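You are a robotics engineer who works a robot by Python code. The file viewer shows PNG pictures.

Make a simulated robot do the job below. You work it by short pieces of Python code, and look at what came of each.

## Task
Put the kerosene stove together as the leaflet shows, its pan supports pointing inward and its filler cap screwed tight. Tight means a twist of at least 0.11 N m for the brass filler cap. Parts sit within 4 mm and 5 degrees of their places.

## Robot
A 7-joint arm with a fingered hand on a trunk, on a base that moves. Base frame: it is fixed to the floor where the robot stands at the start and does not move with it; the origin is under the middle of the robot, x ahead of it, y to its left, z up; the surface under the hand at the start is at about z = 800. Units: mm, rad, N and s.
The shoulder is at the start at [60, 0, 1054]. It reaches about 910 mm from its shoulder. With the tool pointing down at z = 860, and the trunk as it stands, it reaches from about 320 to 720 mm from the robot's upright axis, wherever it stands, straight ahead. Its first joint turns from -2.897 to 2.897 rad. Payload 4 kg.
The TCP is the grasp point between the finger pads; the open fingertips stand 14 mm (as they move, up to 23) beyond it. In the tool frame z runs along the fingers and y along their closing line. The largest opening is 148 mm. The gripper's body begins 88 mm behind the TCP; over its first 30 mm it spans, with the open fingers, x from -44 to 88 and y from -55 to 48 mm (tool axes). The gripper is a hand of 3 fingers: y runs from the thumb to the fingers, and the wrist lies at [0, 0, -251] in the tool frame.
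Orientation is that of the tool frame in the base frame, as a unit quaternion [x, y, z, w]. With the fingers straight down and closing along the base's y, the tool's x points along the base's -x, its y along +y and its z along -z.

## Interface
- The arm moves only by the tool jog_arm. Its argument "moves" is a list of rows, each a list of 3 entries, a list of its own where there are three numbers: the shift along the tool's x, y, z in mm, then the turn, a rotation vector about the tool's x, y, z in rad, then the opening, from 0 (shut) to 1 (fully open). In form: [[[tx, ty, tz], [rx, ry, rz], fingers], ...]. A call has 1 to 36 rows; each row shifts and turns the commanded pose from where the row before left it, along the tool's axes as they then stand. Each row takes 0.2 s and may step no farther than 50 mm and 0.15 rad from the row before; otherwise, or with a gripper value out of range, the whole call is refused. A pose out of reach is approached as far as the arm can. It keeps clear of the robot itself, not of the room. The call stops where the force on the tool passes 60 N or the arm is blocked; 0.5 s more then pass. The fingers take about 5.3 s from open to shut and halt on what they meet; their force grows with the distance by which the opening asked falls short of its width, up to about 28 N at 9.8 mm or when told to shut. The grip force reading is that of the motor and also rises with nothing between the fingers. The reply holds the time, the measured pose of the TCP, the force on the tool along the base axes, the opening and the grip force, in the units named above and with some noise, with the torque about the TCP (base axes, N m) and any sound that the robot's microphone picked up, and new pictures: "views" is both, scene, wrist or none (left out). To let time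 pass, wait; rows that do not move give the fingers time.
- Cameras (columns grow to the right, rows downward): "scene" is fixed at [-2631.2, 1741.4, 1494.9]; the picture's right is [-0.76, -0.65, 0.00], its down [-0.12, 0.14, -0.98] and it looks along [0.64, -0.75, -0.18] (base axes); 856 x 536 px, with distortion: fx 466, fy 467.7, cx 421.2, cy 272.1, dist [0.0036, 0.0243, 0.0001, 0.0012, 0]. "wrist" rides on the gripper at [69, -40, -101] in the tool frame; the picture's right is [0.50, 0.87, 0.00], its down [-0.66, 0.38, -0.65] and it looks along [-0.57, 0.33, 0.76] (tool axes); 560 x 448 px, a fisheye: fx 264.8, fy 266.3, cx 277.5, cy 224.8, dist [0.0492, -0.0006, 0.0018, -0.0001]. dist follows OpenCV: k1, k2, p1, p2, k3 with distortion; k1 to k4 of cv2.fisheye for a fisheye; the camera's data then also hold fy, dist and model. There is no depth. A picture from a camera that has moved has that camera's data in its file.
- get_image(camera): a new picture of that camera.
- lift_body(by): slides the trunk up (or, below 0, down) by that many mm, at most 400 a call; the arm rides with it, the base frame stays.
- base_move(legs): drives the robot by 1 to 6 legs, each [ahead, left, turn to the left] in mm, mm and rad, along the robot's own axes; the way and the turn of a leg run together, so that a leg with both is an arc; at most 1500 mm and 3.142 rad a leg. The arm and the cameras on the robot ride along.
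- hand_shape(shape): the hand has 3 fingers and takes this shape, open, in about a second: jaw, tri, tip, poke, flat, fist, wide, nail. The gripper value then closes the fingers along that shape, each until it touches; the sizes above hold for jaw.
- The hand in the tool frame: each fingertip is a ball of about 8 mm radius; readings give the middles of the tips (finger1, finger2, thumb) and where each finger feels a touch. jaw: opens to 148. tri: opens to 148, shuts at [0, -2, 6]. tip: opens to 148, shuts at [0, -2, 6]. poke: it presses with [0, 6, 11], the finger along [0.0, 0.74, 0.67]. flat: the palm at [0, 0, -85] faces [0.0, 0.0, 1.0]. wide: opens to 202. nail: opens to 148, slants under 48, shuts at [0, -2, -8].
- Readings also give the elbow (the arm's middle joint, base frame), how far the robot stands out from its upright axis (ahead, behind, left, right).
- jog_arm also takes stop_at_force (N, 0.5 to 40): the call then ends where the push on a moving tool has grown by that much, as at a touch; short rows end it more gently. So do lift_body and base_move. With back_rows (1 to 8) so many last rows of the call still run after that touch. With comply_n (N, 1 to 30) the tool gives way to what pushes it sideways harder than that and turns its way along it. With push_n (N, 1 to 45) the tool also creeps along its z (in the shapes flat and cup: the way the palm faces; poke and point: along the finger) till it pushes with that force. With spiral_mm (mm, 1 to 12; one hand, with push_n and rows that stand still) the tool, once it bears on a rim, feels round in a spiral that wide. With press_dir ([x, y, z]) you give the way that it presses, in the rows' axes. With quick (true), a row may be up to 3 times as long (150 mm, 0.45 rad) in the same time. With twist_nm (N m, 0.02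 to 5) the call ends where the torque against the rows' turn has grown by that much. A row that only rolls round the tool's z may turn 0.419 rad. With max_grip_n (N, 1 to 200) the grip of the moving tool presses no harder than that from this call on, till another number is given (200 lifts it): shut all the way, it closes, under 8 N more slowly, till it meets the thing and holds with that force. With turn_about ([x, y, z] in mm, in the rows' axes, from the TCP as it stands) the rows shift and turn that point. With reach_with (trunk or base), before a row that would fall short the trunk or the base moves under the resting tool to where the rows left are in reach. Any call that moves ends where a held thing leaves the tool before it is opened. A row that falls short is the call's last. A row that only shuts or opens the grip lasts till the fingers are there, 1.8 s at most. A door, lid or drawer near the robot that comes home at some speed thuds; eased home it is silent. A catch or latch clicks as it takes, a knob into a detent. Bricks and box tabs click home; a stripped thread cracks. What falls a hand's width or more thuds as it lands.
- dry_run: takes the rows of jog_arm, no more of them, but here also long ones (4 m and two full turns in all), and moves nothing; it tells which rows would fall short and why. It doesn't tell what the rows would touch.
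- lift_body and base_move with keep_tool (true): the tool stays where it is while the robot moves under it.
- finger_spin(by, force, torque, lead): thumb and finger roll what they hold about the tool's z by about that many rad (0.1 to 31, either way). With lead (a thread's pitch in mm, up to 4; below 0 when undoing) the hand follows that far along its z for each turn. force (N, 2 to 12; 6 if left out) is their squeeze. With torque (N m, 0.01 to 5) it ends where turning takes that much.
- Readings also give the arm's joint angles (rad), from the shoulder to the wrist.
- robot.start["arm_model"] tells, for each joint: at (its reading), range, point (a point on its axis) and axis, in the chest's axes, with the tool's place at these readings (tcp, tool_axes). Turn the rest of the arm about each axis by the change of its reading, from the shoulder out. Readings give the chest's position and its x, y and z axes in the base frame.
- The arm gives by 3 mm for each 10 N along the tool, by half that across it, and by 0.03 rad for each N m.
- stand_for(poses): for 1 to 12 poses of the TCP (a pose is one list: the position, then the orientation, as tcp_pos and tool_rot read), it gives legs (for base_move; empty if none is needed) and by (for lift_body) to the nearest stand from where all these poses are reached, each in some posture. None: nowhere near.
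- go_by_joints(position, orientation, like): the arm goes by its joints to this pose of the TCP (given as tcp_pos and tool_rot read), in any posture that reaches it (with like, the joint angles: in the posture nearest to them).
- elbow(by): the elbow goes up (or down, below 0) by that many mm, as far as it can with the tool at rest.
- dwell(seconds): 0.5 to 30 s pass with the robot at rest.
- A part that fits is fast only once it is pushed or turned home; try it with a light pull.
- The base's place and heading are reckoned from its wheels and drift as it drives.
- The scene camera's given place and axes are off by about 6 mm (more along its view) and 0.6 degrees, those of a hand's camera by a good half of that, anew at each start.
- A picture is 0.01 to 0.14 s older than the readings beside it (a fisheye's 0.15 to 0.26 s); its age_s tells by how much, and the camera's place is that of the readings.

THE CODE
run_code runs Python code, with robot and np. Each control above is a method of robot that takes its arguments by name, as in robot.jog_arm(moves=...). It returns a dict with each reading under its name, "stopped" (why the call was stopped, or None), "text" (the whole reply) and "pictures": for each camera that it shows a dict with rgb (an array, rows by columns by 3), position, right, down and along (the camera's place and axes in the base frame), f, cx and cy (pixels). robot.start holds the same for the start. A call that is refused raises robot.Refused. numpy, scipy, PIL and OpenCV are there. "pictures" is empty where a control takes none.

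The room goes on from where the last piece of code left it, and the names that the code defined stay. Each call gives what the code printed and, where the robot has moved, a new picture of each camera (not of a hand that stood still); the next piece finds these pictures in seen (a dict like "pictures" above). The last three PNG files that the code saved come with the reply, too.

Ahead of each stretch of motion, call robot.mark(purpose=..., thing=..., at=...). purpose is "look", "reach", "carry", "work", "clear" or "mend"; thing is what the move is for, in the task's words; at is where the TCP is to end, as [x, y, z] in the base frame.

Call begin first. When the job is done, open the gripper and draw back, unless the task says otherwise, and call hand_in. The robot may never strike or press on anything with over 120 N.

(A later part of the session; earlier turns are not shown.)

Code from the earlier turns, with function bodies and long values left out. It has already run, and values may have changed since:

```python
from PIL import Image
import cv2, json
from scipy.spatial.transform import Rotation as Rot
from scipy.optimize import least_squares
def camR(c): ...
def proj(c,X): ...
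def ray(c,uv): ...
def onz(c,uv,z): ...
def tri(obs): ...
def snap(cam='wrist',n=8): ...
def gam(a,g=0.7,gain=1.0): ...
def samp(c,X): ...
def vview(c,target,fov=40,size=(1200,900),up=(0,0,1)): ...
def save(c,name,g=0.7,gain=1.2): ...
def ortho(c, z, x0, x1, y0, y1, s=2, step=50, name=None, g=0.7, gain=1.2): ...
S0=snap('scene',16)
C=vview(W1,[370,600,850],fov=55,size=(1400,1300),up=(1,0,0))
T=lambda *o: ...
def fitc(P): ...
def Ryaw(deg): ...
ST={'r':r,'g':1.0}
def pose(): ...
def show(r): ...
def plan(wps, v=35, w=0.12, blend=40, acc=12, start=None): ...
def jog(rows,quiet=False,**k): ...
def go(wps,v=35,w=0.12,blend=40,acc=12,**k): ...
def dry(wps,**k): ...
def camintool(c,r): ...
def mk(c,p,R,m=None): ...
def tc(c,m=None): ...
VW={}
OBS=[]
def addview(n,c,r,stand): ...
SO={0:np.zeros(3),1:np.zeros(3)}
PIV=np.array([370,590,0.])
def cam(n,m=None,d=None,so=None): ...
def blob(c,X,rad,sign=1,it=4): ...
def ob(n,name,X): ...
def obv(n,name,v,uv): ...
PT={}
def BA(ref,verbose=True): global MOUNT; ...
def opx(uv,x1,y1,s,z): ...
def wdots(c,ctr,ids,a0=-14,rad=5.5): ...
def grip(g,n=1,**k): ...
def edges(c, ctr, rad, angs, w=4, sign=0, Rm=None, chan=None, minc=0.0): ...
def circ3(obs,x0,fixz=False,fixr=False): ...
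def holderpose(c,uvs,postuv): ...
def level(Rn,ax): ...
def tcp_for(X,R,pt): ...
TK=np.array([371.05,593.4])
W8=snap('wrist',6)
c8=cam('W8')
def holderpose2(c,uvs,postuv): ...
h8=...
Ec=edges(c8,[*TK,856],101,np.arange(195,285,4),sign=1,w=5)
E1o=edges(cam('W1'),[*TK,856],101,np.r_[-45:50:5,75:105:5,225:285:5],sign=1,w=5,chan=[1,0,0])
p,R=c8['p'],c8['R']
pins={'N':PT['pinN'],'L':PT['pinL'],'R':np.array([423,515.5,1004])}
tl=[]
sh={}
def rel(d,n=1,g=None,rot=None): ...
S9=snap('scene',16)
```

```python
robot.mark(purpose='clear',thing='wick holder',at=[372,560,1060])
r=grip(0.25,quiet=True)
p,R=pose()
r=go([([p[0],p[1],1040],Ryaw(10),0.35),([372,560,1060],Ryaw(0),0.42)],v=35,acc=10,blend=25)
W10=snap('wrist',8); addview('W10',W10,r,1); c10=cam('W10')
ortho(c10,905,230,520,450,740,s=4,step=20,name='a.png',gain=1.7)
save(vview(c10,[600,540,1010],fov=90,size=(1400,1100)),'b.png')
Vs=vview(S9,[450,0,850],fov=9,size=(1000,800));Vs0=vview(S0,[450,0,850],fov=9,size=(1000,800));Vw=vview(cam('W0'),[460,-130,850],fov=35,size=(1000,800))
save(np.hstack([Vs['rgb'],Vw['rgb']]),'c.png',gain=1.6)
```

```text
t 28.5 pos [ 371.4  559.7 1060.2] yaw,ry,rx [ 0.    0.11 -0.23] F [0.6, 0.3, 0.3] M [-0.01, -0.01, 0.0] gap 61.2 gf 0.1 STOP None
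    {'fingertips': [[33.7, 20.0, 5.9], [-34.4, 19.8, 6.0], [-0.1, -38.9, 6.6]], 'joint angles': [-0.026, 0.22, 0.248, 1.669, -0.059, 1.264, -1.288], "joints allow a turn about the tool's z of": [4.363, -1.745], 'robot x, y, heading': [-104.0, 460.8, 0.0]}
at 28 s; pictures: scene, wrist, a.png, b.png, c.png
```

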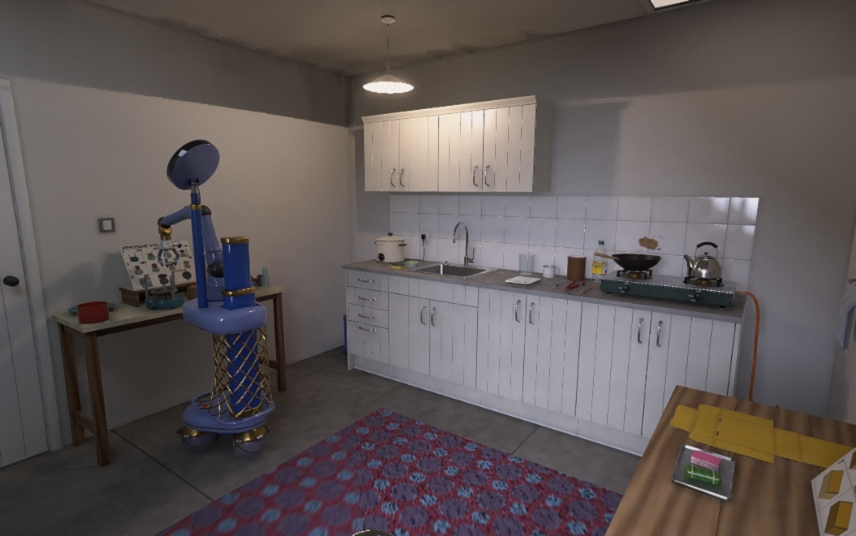

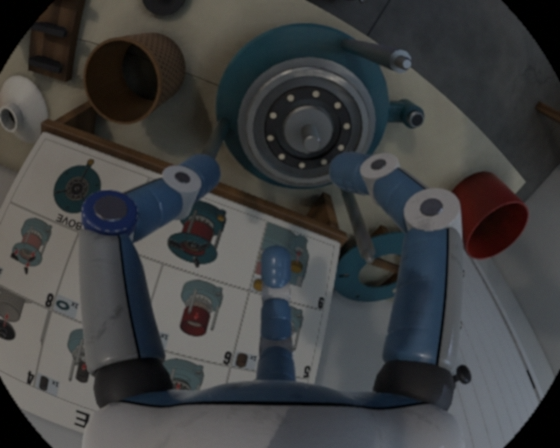

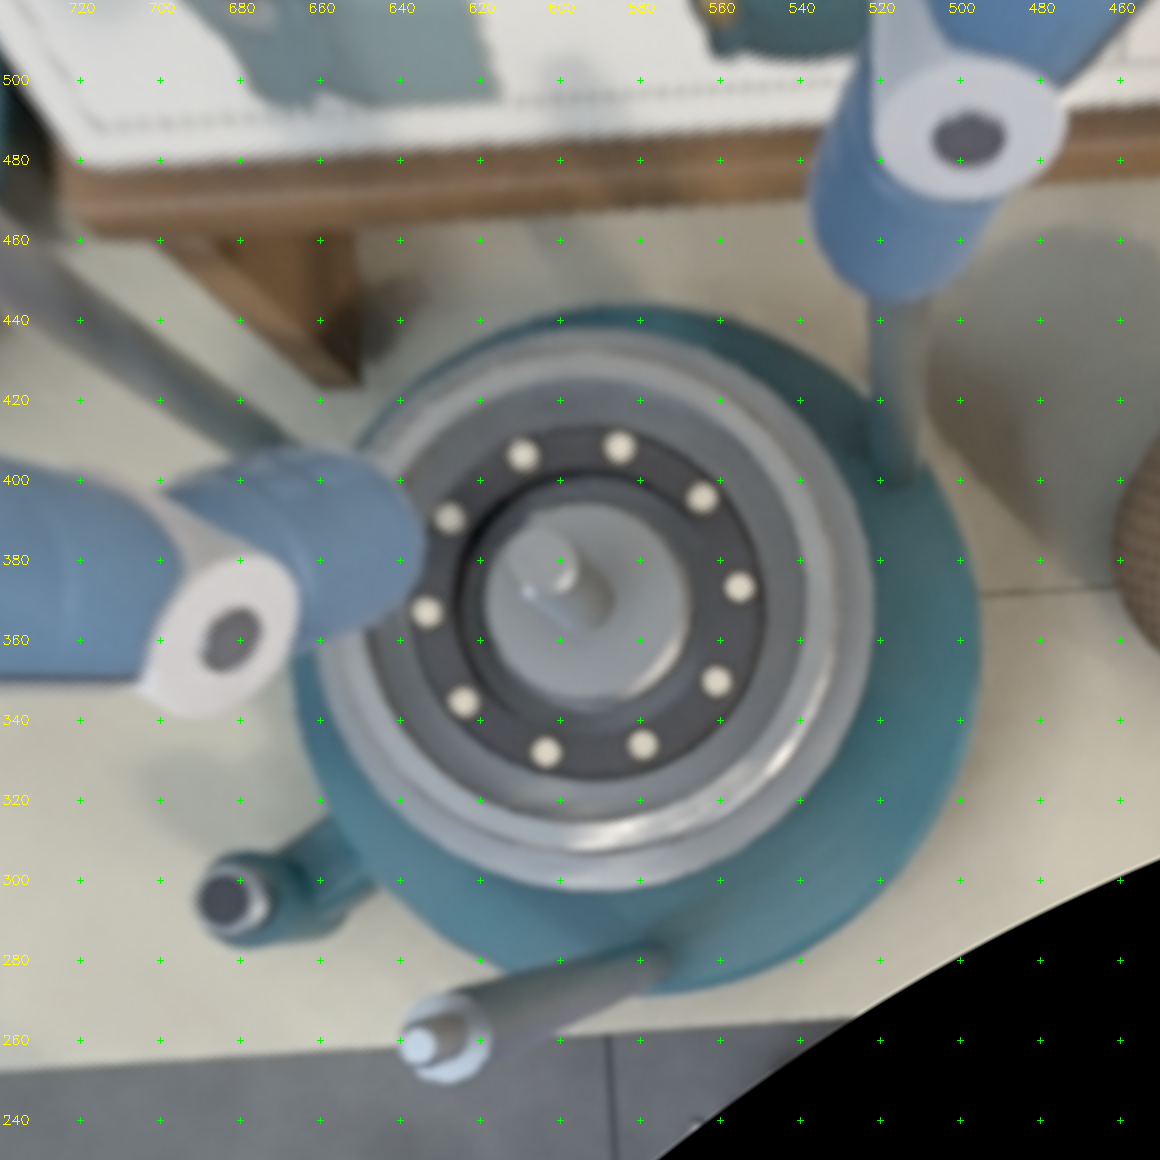

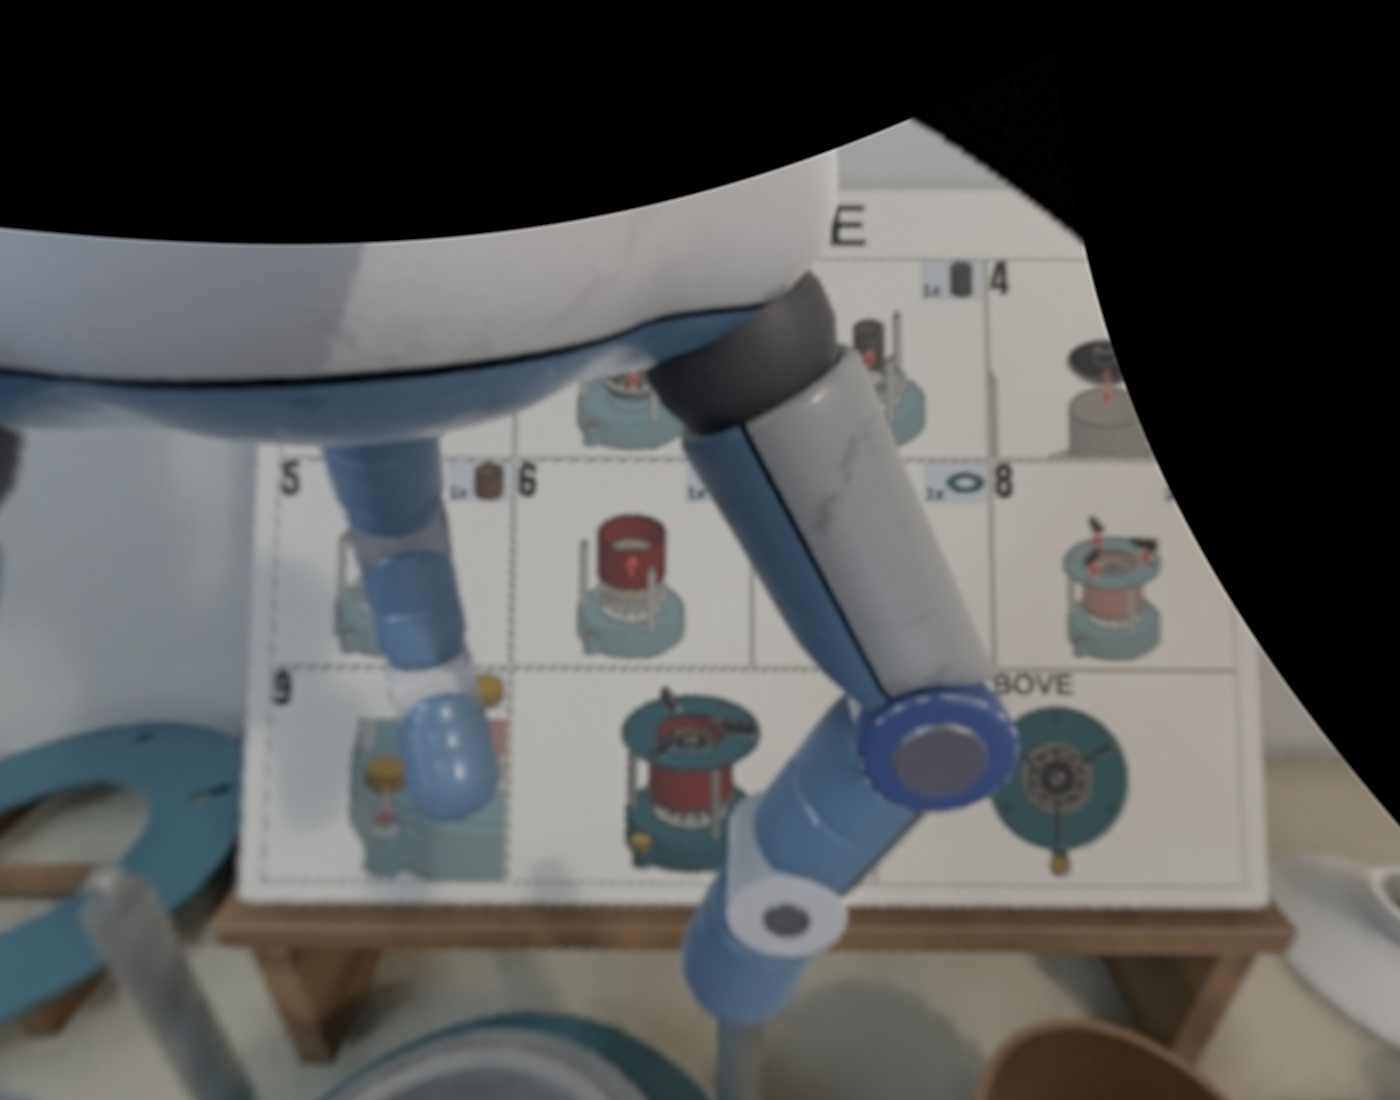

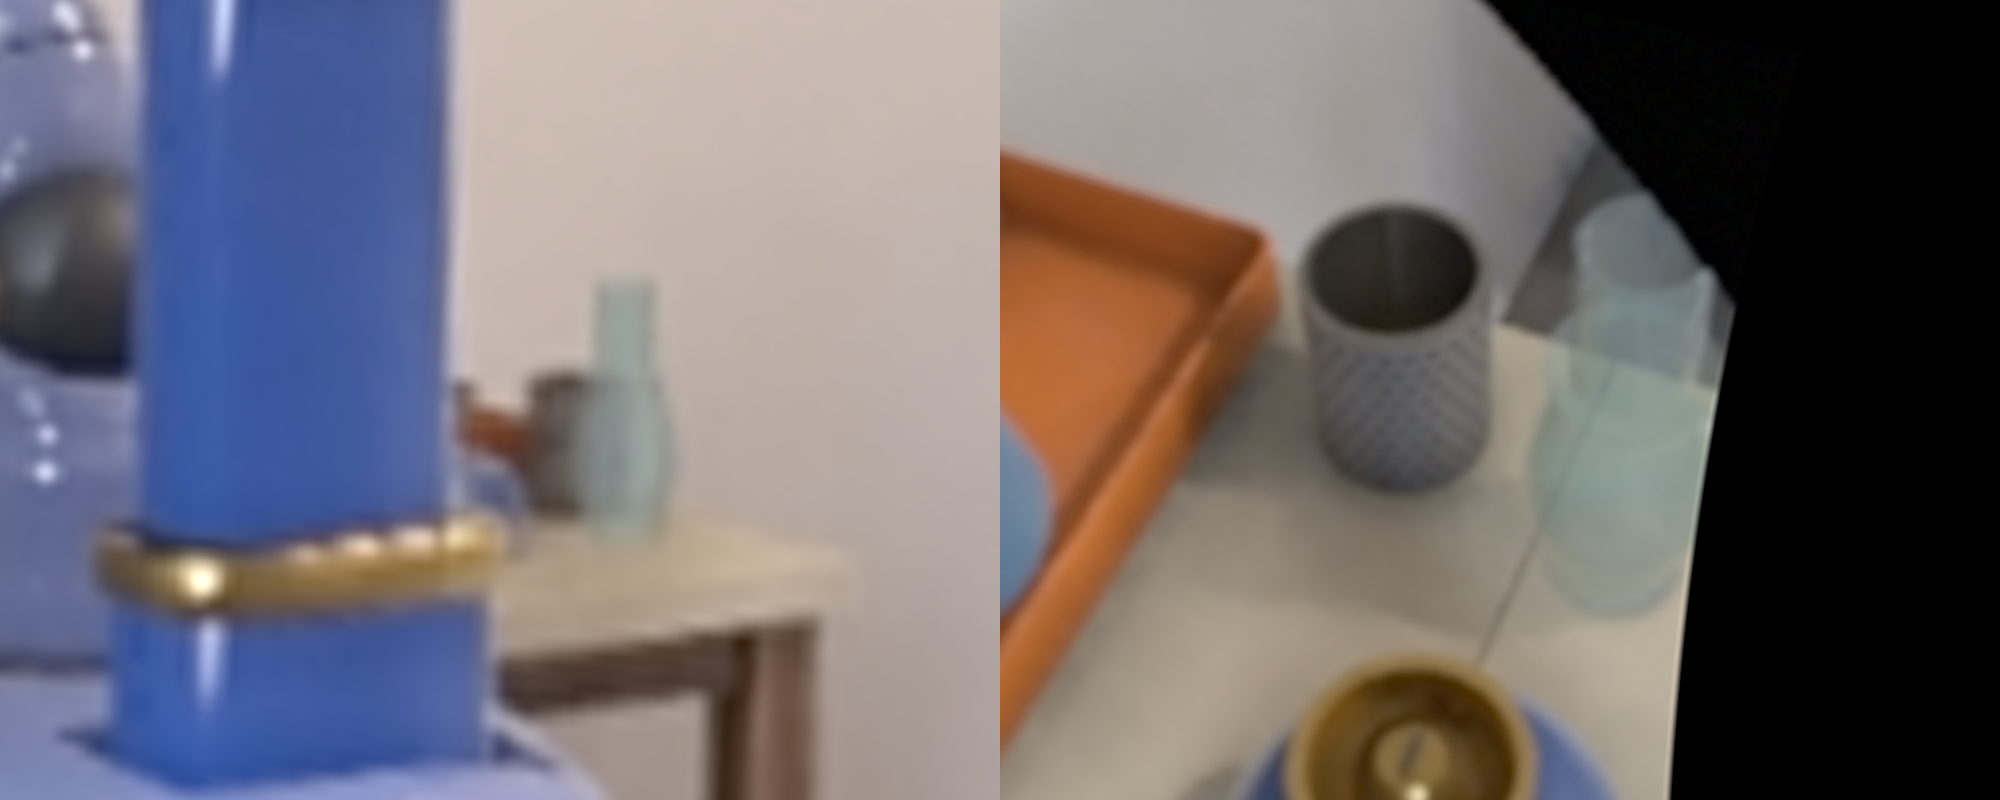

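```python
Xs=wdots(c10,[370,594.2,905],range(10)); print(fitc(Xs))
for i,X in enumerate(Xs): ob('W10','s%d'%i,X)
ob('W10','neck',blob(c10,[294.7,684,905],8,-1)); ob('W8','neck',blob(c8,[293.5,719,856],9,-1))
ob('W10','shN',opx((446,1038),520,740,4,905)); ob('W10','tipN',opx((418,1046),520,740,4,905))
for k in sh: OBS.append(('W8','sh'+k,sh[k]))
v=vview(c8,pins['N'],fov=2*np.degrees(np.arctan(20/np.linalg.norm(pins['N']-c8['position']))),size=(500,500)); OBS.append(('W8','tipN',proj(c8,onz(v,np.array([267,206.]),1005))))
obv('W1','shN',C,(784,864)); obv('W1','shL',C,(352,236))
OBS[:]=[o for o in OBS if o[1] not in('pinN','pinL')]
BA(1); print({k:PT[k] for k in('shN','shL','tipN','neck')})
q=Ryaw(-157).as_quat().tolist()
robot.mark(purpose='reach',thing='inner burner tube',at=[505,-138,868])
r=robot.base_move(legs=[[64,-260,0]]); ST['r']=r; show(r)
W11=snap('wrist',8); addview('W11',W11,r,2); SO[2]=np.zeros(3); c11=cam('W11')
ortho(c11,830,300,720,100,500,s=3,step=20,name='a.png',gain=1.7)
save(vview(c11,[600,420,1010],fov=80,size=(1400,1100)),'b.png')
dry([([505,-138,1000],Ryaw(-157),None),([505,-138,865],None,None),([505,-138,1100],None,None),([371,594,1100],Ryaw(-80),None),([371,594,965],None,None)])
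```

```text
[370.16 594.31  39.2    0.06]
mount [ 2.12  1.91 -0.34] [-0.3  -0.18  0.2 ] sd [1.46 1.43 1.99 0.1  0.14 0.12] stands {0: ([-1.3, -1.9], np.float64(-0.24)), 1: ([0.0, 0.0], np.float64(0.0))}
{'shN': array([275.05, 590.77, 998.06]), 'shL': array([410.34, 680.15, 998.73]), 'tipN': array([ 275.28,  590.58, 1008.18]), 'neck': array([293.73, 710.09, 868.09])}
t 30.6 pos [ 434.4  301.2 1060.3] yaw,ry,rx [ 0.11  0.11 -0.23] F [-0.5, -0.4, -0.1] M [0.01, 0.01, -0.01] gap 61.1 gf 0.0 STOP None
    {'fingertips': [[33.7, 20.0, 5.9], [-34.4, 19.8, 6.0], [-0.1, -38.9, 6.6]], 'joint angles': [-0.026, 0.22, 0.248, 1.669, -0.059, 1.264, -1.288], 'robot x, y, heading': [-43.5, 200.5, -0.006]}
every row is in reach
fingertips at the last pose, as now bent (base frame): [[384.0, 631.0, 958.0], [396.0, 564.0, 958.0], [332.0, 587.0, 958.0]]
at 31 s; pictures: scene, wrist, a.png, b.png
```

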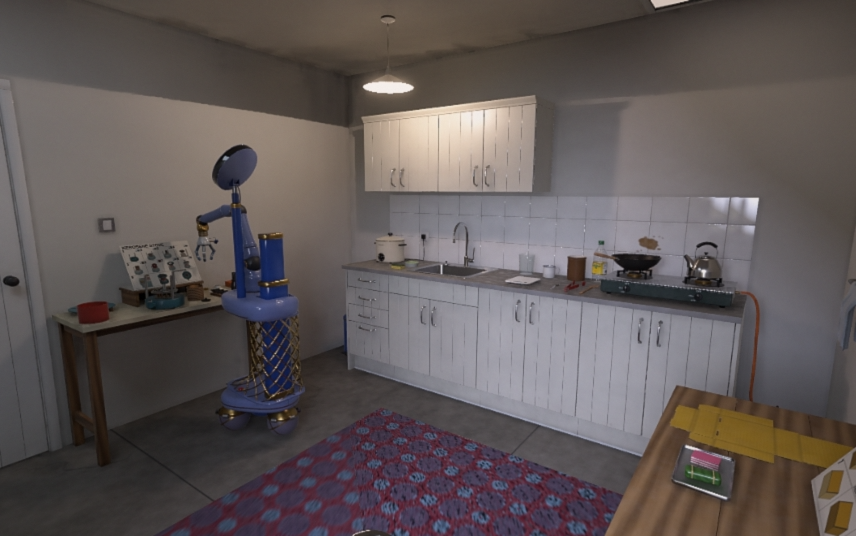

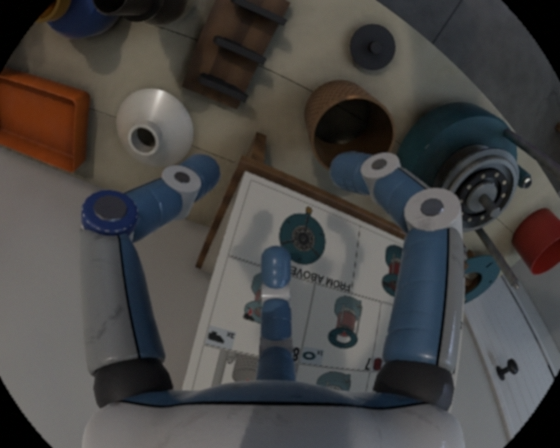

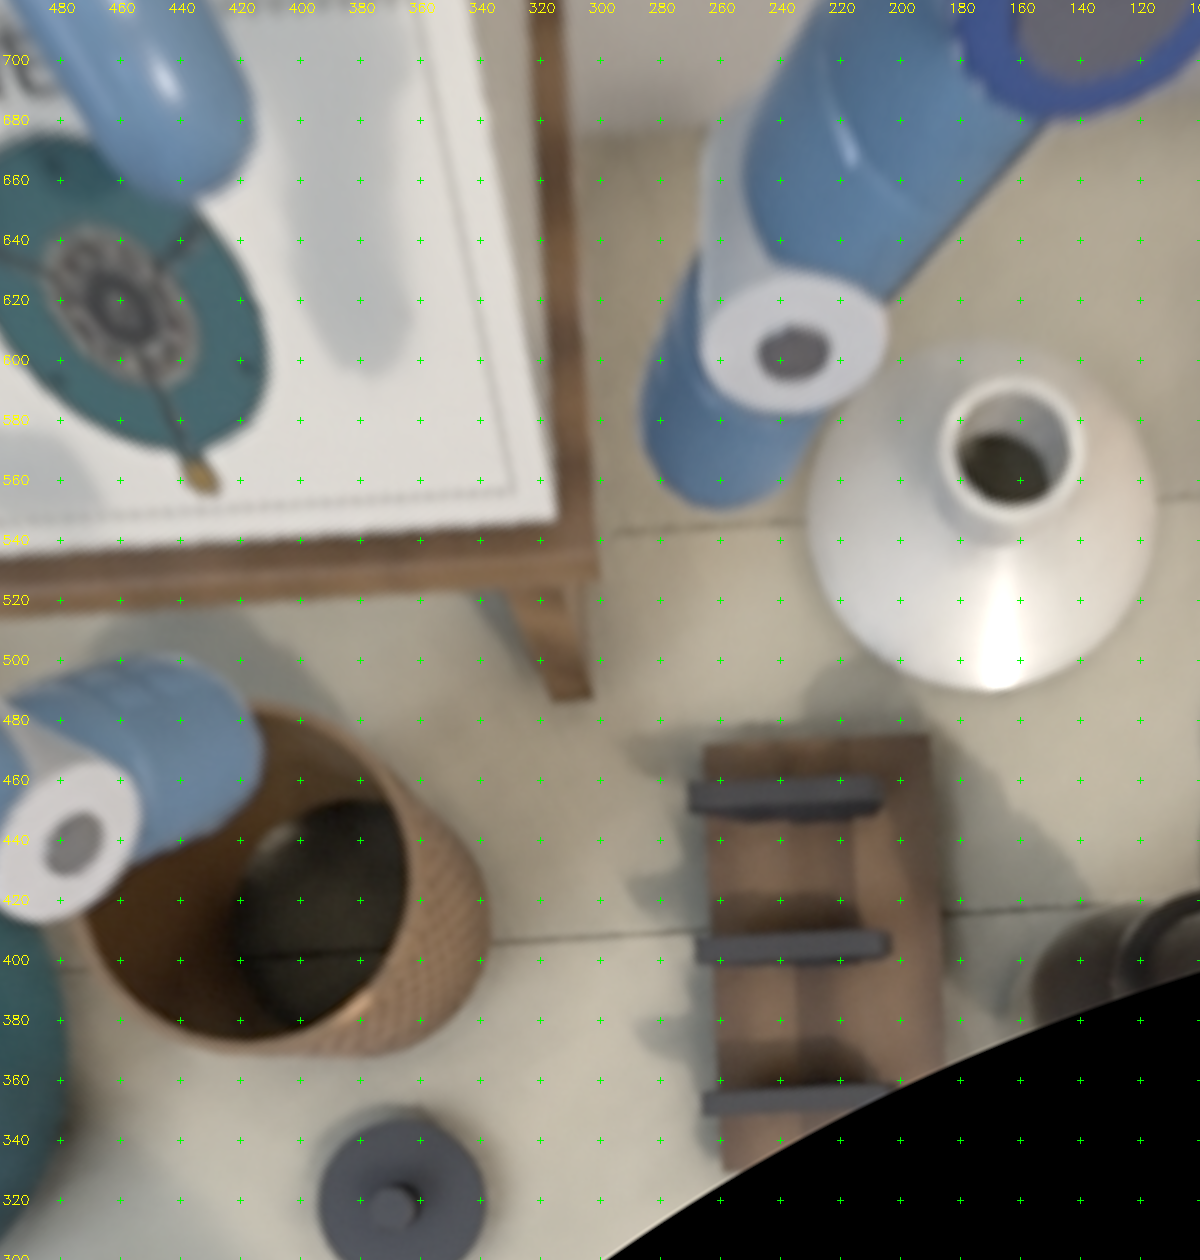

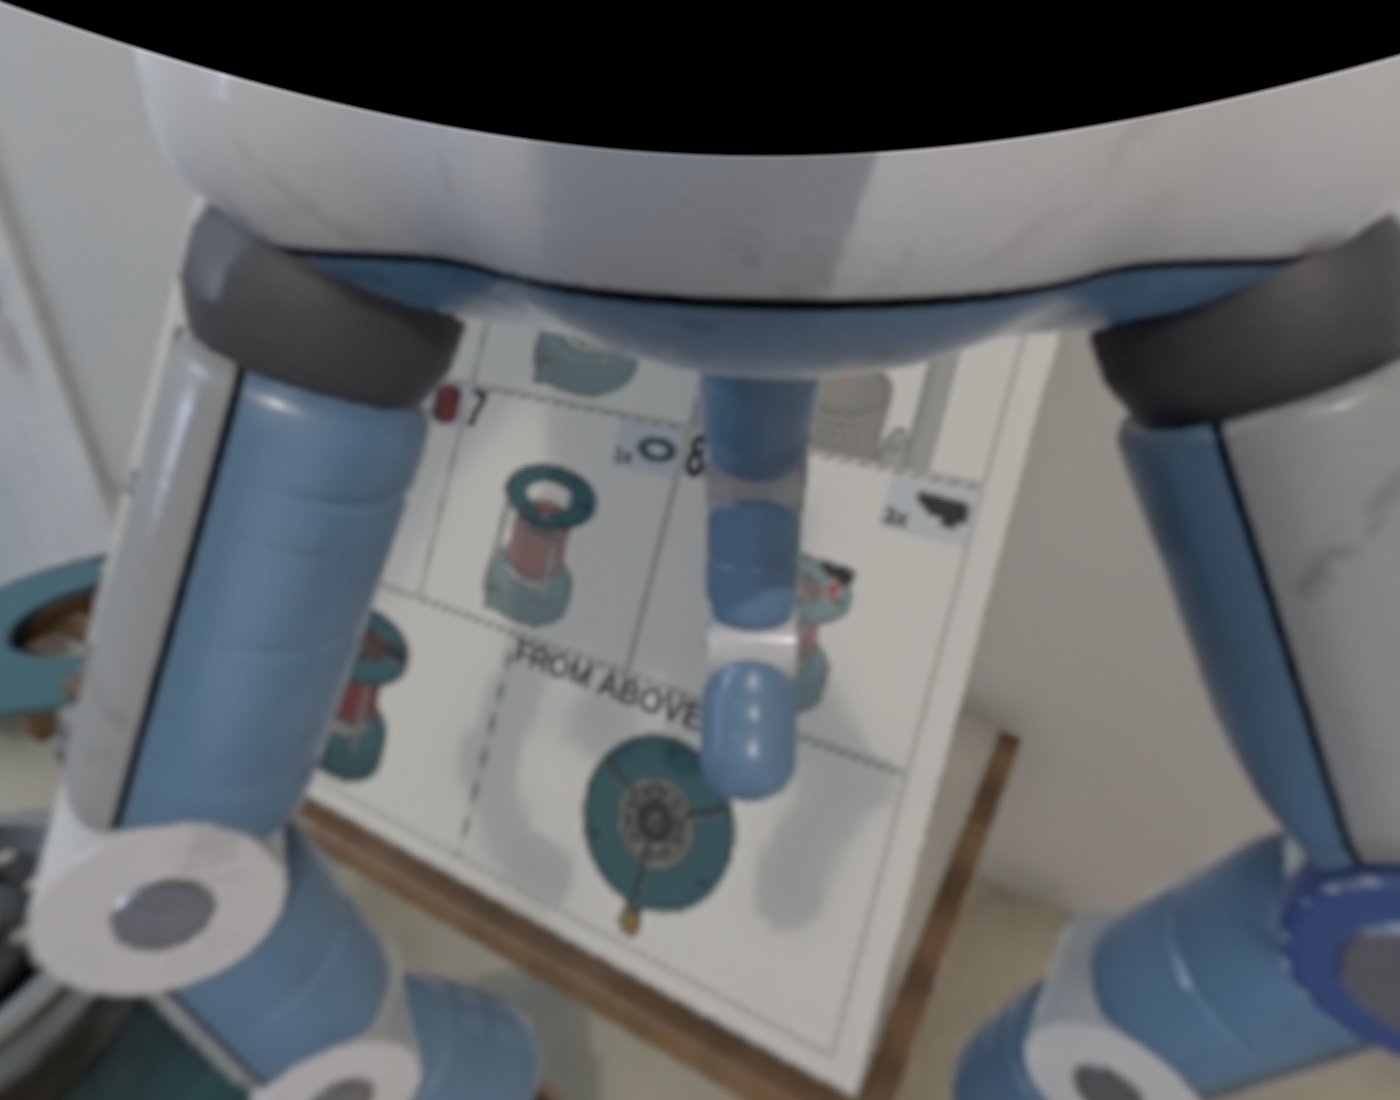

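```python
ortho(c11,905,230,520,450,740,s=3,step=20,name='b.png',gain=1.7)
r=go([([503,-128,1045],Ryaw(-157),0.55),([505,-138,990],Ryaw(-157),0.56)],v=35,w=0.145,acc=12,blend=30)
W12=snap('wrist',8); addview('W12',W12,r,2); c12=cam('W12')
ortho(c12,883,370,640,-260,20,s=4,step=20,name='a.png',gain=1.7);
```

```text
t 36.2 pos [ 503.9 -138.3  991.2] yaw,ry,rx [-156.82    0.09   -0.14] F [0.1, -0.4, 1.2] M [0.0, 0.02, 0.02] gap 82.4 gf 0.1 STOP None
    {'fingertips': [[41.9, 23.9, 5.5], [-41.9, 25.8, 6.3], [-0.1, -48.9, 6.3]], 'joint angles': [0.45, 0.833, -0.353, 0.925, 0.26, 1.422, 0.431], "joints allow a turn about the tool's z of": [2.793, -3.665], 'robot x, y, heading': [-43.6, 201.0, -0.006]}
at 36 s; pictures: scene, wrist, b.png, a.png
```

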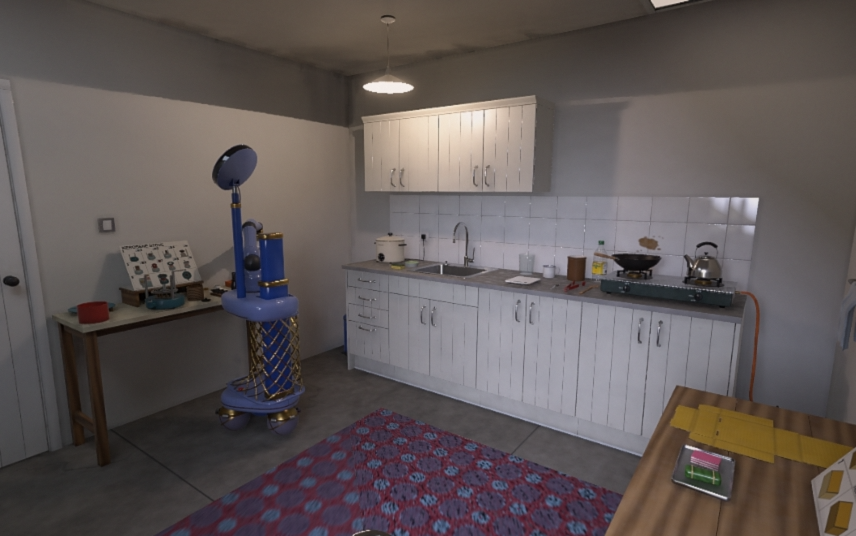

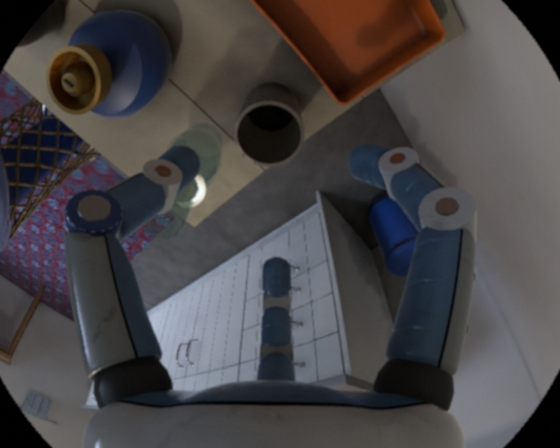

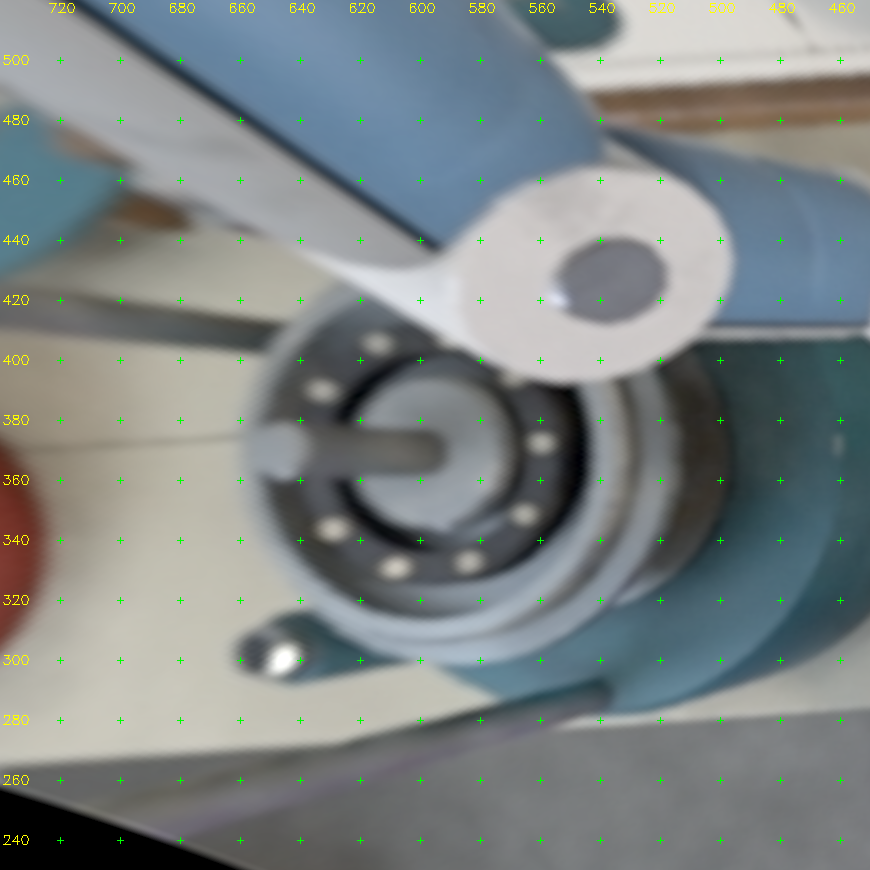

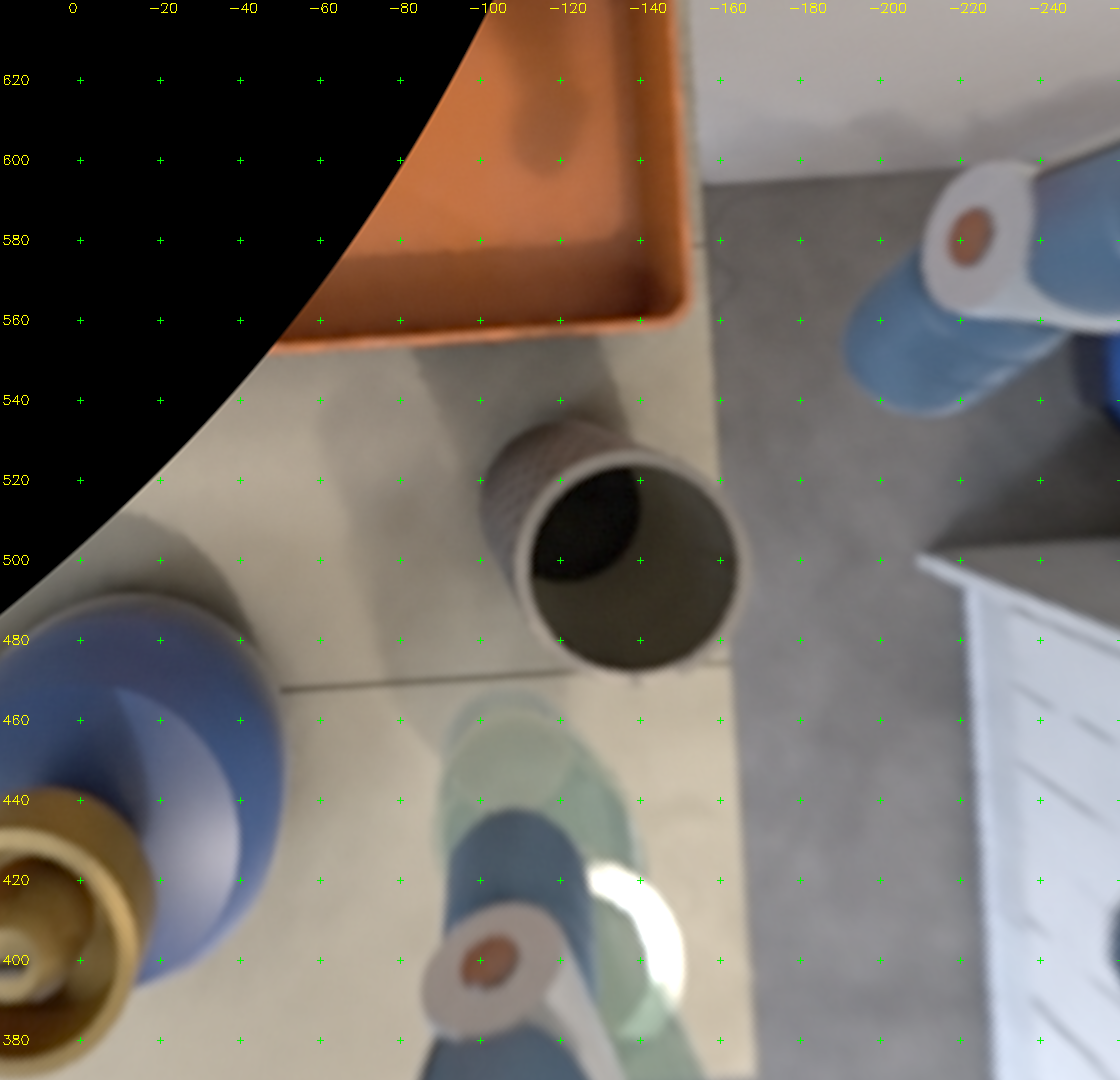

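```python
for i,X in zip((1,2,4,5,6,7,8),wdots(c11,[369,598.5,905],(1,2,4,5,6,7,8),rad=6.5)): ob('W11','s%d'%i,X)
BA(1)
c12=cam('W12');c0=cam('W0')
Ea=edges(c12,[498+SO[2][0],-138+SO[2][1],883],26,np.arange(0,360,10),sign=1,w=4); Eb=edges(c0,[499,-139,883],26,np.arange(0,360,10),sign=1,w=7)
print(fitc(onz(c12,Ea,883)),fitc(onz(c0,Eb,883))); xi,e=circ3([(c12,Ea),(c0,Eb)],[498,-138,883,26]); print(xi,e)
def overlay(v,circles,g=0.7,gain=1.7):
    a=gam(v['rgb'],g,gain).copy(); t=np.linspace(0,2*np.pi,72)
    for cc in circles:
        ctr,rad=cc[:2]; U=np.stack([np.cos(t),np.sin(t),0*t],-1)
        if len(cc)>2: U=cc[2].apply(U)
        for p in proj(v,np.array(ctr)+rad*U): cv2.circle(a,(int(round(p[0])),int(round(p[1]))),1,(0,255,0),-1)
    return a
cs=[(xi[:3],xi[3]),(xi[:3],29),([xi[0],xi[1],799],29)]
Image.fromarray(np.hstack([overlay(vview(c12,[498,-138,850],fov=30,size=(800,800)),cs),overlay(vview(c0,[498,-138,850],fov=18,size=(800,800)),cs)])).save('a.png')
```

```text
mount [ 2.23  1.95 -0.34] [-0.27 -0.19  0.2 ] sd [1.47 1.43 1.99 0.1  0.14 0.12] stands {0: ([-1.4, -1.5], np.float64(-0.24)), 2: ([0.2, 0.0], np.float64(0.21)), 1: ([0.0, 0.0], np.float64(0.0))}
[ 500.82 -137.67   26.12    0.08] [ 495.82 -135.4    26.55    0.35]
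[ 498.99 -139.8   876.83   26.98] 0.1941902558712254
at 36 s; pictures: a.png
```

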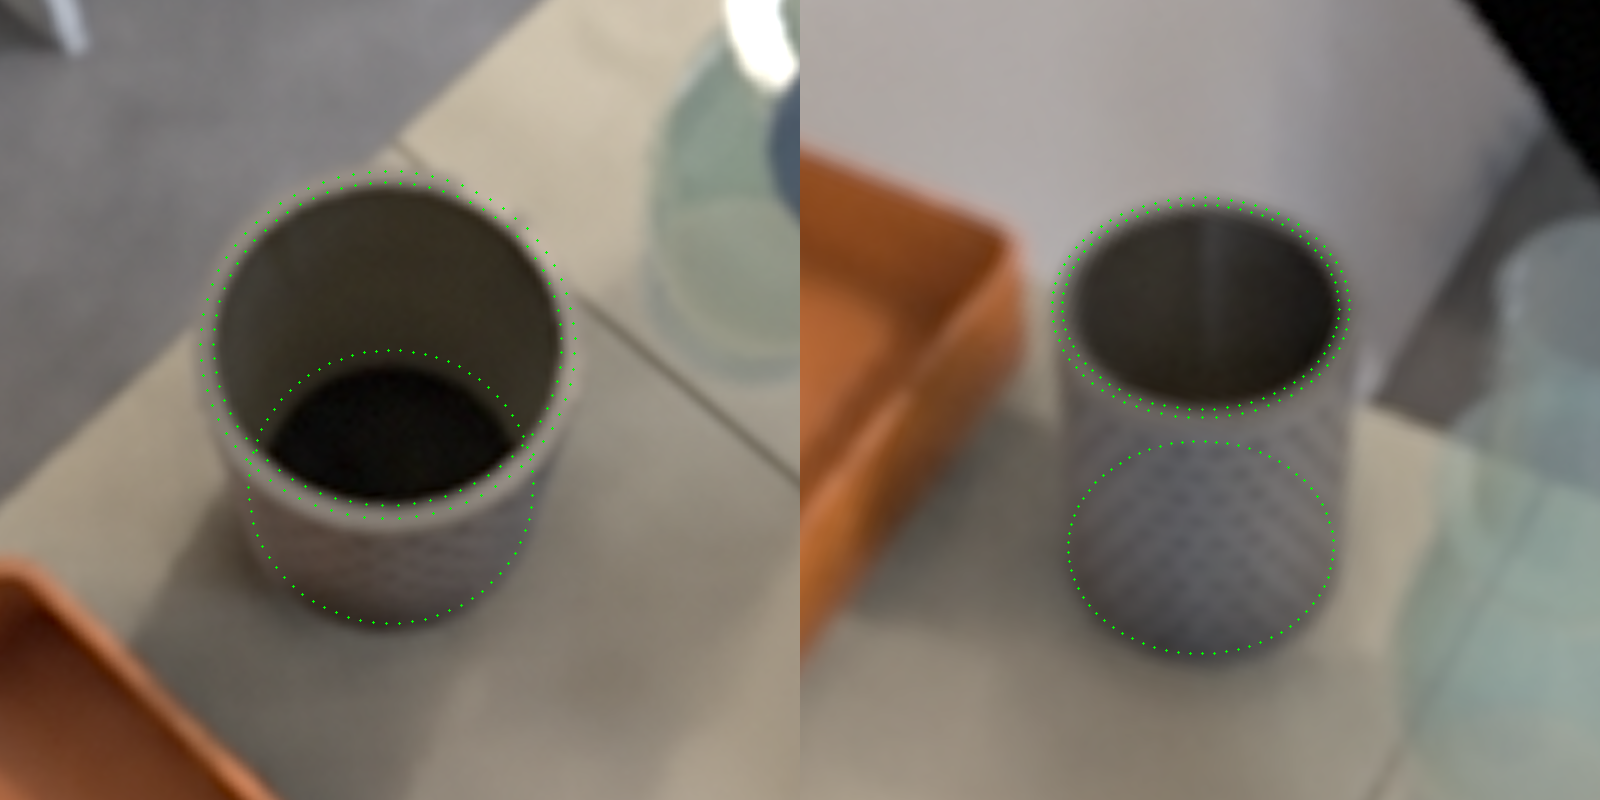

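```python
CUR=2
def w2o(X):
    so=SO[CUR]; return Rot.from_rotvec([0,0,-so[2]]).apply(np.array(X,float)-PIV-[so[0],so[1],0])+PIV
def w2oR(R): return Rot.from_rotvec([0,0,-SO[CUR][2]])*R
NV=[13]
def look(n=6):
    k='W%d'%NV[0]; NV[0]+=1; addview(k,snap('wrist',n),ST['r'],CUR); print(k); return k,cam(k)
r=go([(w2o([499,-139.5,930]),None,None),(w2o([499,-139.5,866]),Ryaw(-157),0.52)],v=24,acc=8,blend=15)
k,c=look()
E=edges(c,[499,-139.5,878],26.7,np.arange(0,360,8),sign=1,w=3); f_,e=circ3([(c,E)],[499,-139.5,878,26.7],fixz=True); print(f_,e,len(E))
ortho(c,878,430,570,-210,-70,s=7,step=20,name='a.png',gain=1.7)
if len(E)>28 and e<0.3 and np.hypot(f_[0]-499,f_[1]+139.5)<3:
    r=grip(0,1,max_grip_n=20); k14,c14=look()
```

```text
t 38.3 pos [ 497.1 -139.4  865.4] yaw,ry,rx [-157.16    0.02    0.11] F [0.0, -0.1, 0.5] M [-0.02, -0.02, -0.03] gap 77.4 gf 0.0 STOP None
    {'fingertips': [[40.0, 22.4, 6.3], [-40.2, 22.9, 6.1], [0.3, -46.7, 6.0]], 'joint angles': [0.449, 0.922, -0.323, 1.161, 0.288, 1.103, 0.387], "joints allow a turn about the tool's z of": [2.967, -3.84], 'robot x, y, heading': [-43.6, 201.0, -0.006]}
W13
[ 499.17 -139.33  878.     27.3 ] 0.030965517700813905 45
t 40.0 pos [ 497.1 -139.5  865.4] yaw,ry,rx [-157.04    0.02    0.11] F [0.9, 0.2, 0.2] M [-0.05, -0.05, 0.0] gap 53.8 gf 19.7 STOP None
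    {'mean force': [-0.1, 0.08, 0.07], 'fingertips': [[30.3, 18.6, 6.3], [-30.5, 17.5, 4.7], [0.6, -33.2, 5.6]], 'touch': [[25.9, 15.3, 6.4], [-26.0, 15.4, 5.3], [1.3, -29.3, 5.3]], 'joint angles': [0.449, 0.922, -0.323, 1.161, 0.288, 1.103, 0.387], "joints allow a turn about the tool's z of": [2.967, -3.84], 'robot x, y, heading': [-43.6, 201.0, -0.006]}
W14
at 40 s; pictures: scene, wrist, a.png
```

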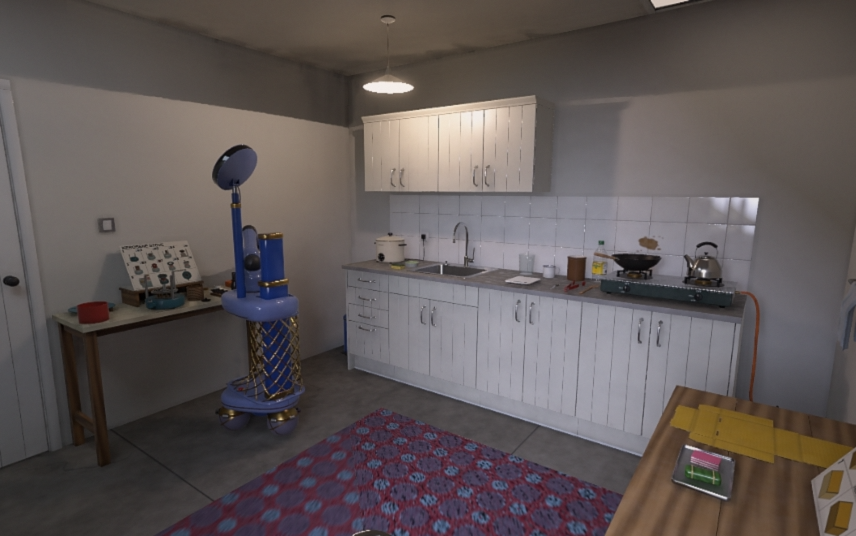

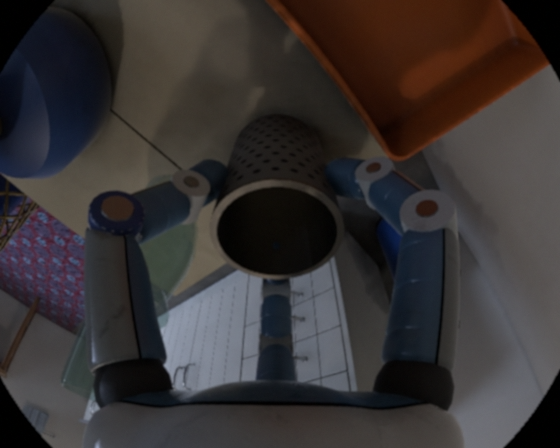

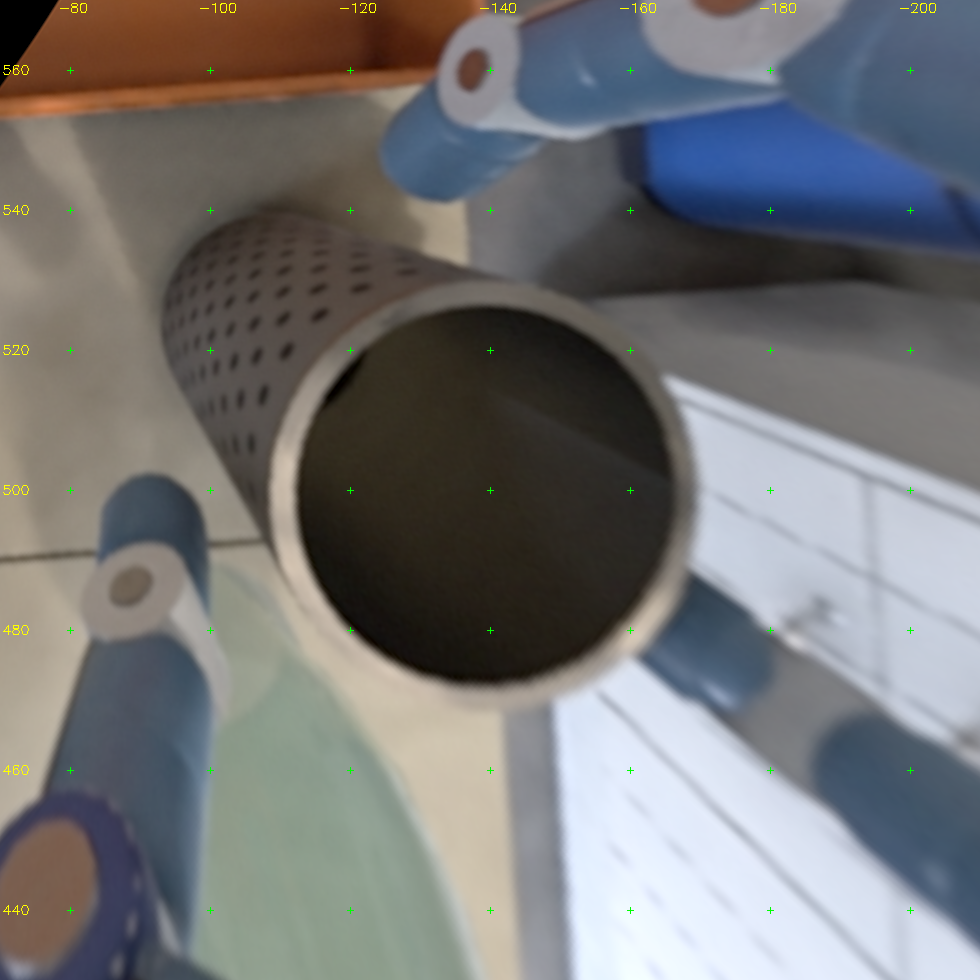

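```python
def rimpose(c,x0,rad,angs=np.arange(0,360,6),sign=1,w=3,chan=None,free=False):
    t=tc(c); x=np.array(list(x0)+[0,0],float)
    for it in range(3):
        E=edges(t,x[:3],rad,angs,sign=sign,w=w if it==0 else 2,Rm=Rot.from_rotvec([x[3],x[4],0]),chan=chan)
        def f(x):
            n=Rot.from_rotvec([x[3],x[4],0]).apply([0,0,1]); v=ray(t,E); s=((x[:3]-t['position'])@n)/(v@n)
            return np.linalg.norm(t['position']+v*s[:,None]-x[:3],axis=1)-rad
        s=least_squares(f,x,loss='soft_l1',f_scale=0.1); x=s.x
    n=Rot.from_rotvec([x[3],x[4],0]).apply([0,0,1]); print('rim',x[:3],'axis',np.round(n,4).tolist(),'err',np.median(abs(s.fun)).round(3),len(E)); return x[:3],n
print(circ3([(cam('W12'),Ea),(cam('W13'),E)],[498,-138,883,26]))
t14=rimpose(VW[k14]['c'],[0,0,-14],27)
robot.mark(purpose='carry',thing='inner burner tube',at=[370,596,965])
p,R=pose()
r=go([([p[0],p[1],1075],None,None),([440,230,1100],Ryaw(-130),None),([369,597,1105],Ryaw(-100),None),([369,597,1045],None,None)],v=38,acc=8,blend=30)
k15,c15=look(); t15=rimpose(VW[k15]['c'],[0,0,-14],27)
ortho(c15,906,230,520,450,740,s=4,step=20,name='a.png',gain=1.7);
```

```text
(array([ 499.83, -138.65,  879.12,   26.82]), np.float64(0.17214161561806662))
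rim [ -0.41   2.52 -14.28] axis [0.0058, -0.0006, 1.0] err 0.02 60
t 46.7 pos [ 370.9  597.6 1042.1] yaw,ry,rx [-100.14   -0.16   -0.01] F [0.0, 0.7, 0.1] M [0.01, 0.0, -0.02] gap 53.7 gf 20.8 STOP None
    {'fingertips': [[30.3, 18.6, 6.3], [-30.1, 17.1, 4.7], [0.0, -33.8, 6.2]], 'touch': [[27.3, 15.2, 6.5], [-25.3, 14.8, 5.0], [1.0, -28.9, 5.2]], 'joint angles': [-0.728, 0.539, 0.19, 1.244, -0.103, 1.365, 1.087], "joints allow a turn about the tool's z of": [2.094, -4.538], 'robot x, y, heading': [-43.6, 201.0, -0.006]}
W15
rim [ -0.12   1.92 -14.4 ] axis [-0.0021, -0.0049, -1.0] err 0.033 60
at 47 s; pictures: scene, wrist, a.png
```

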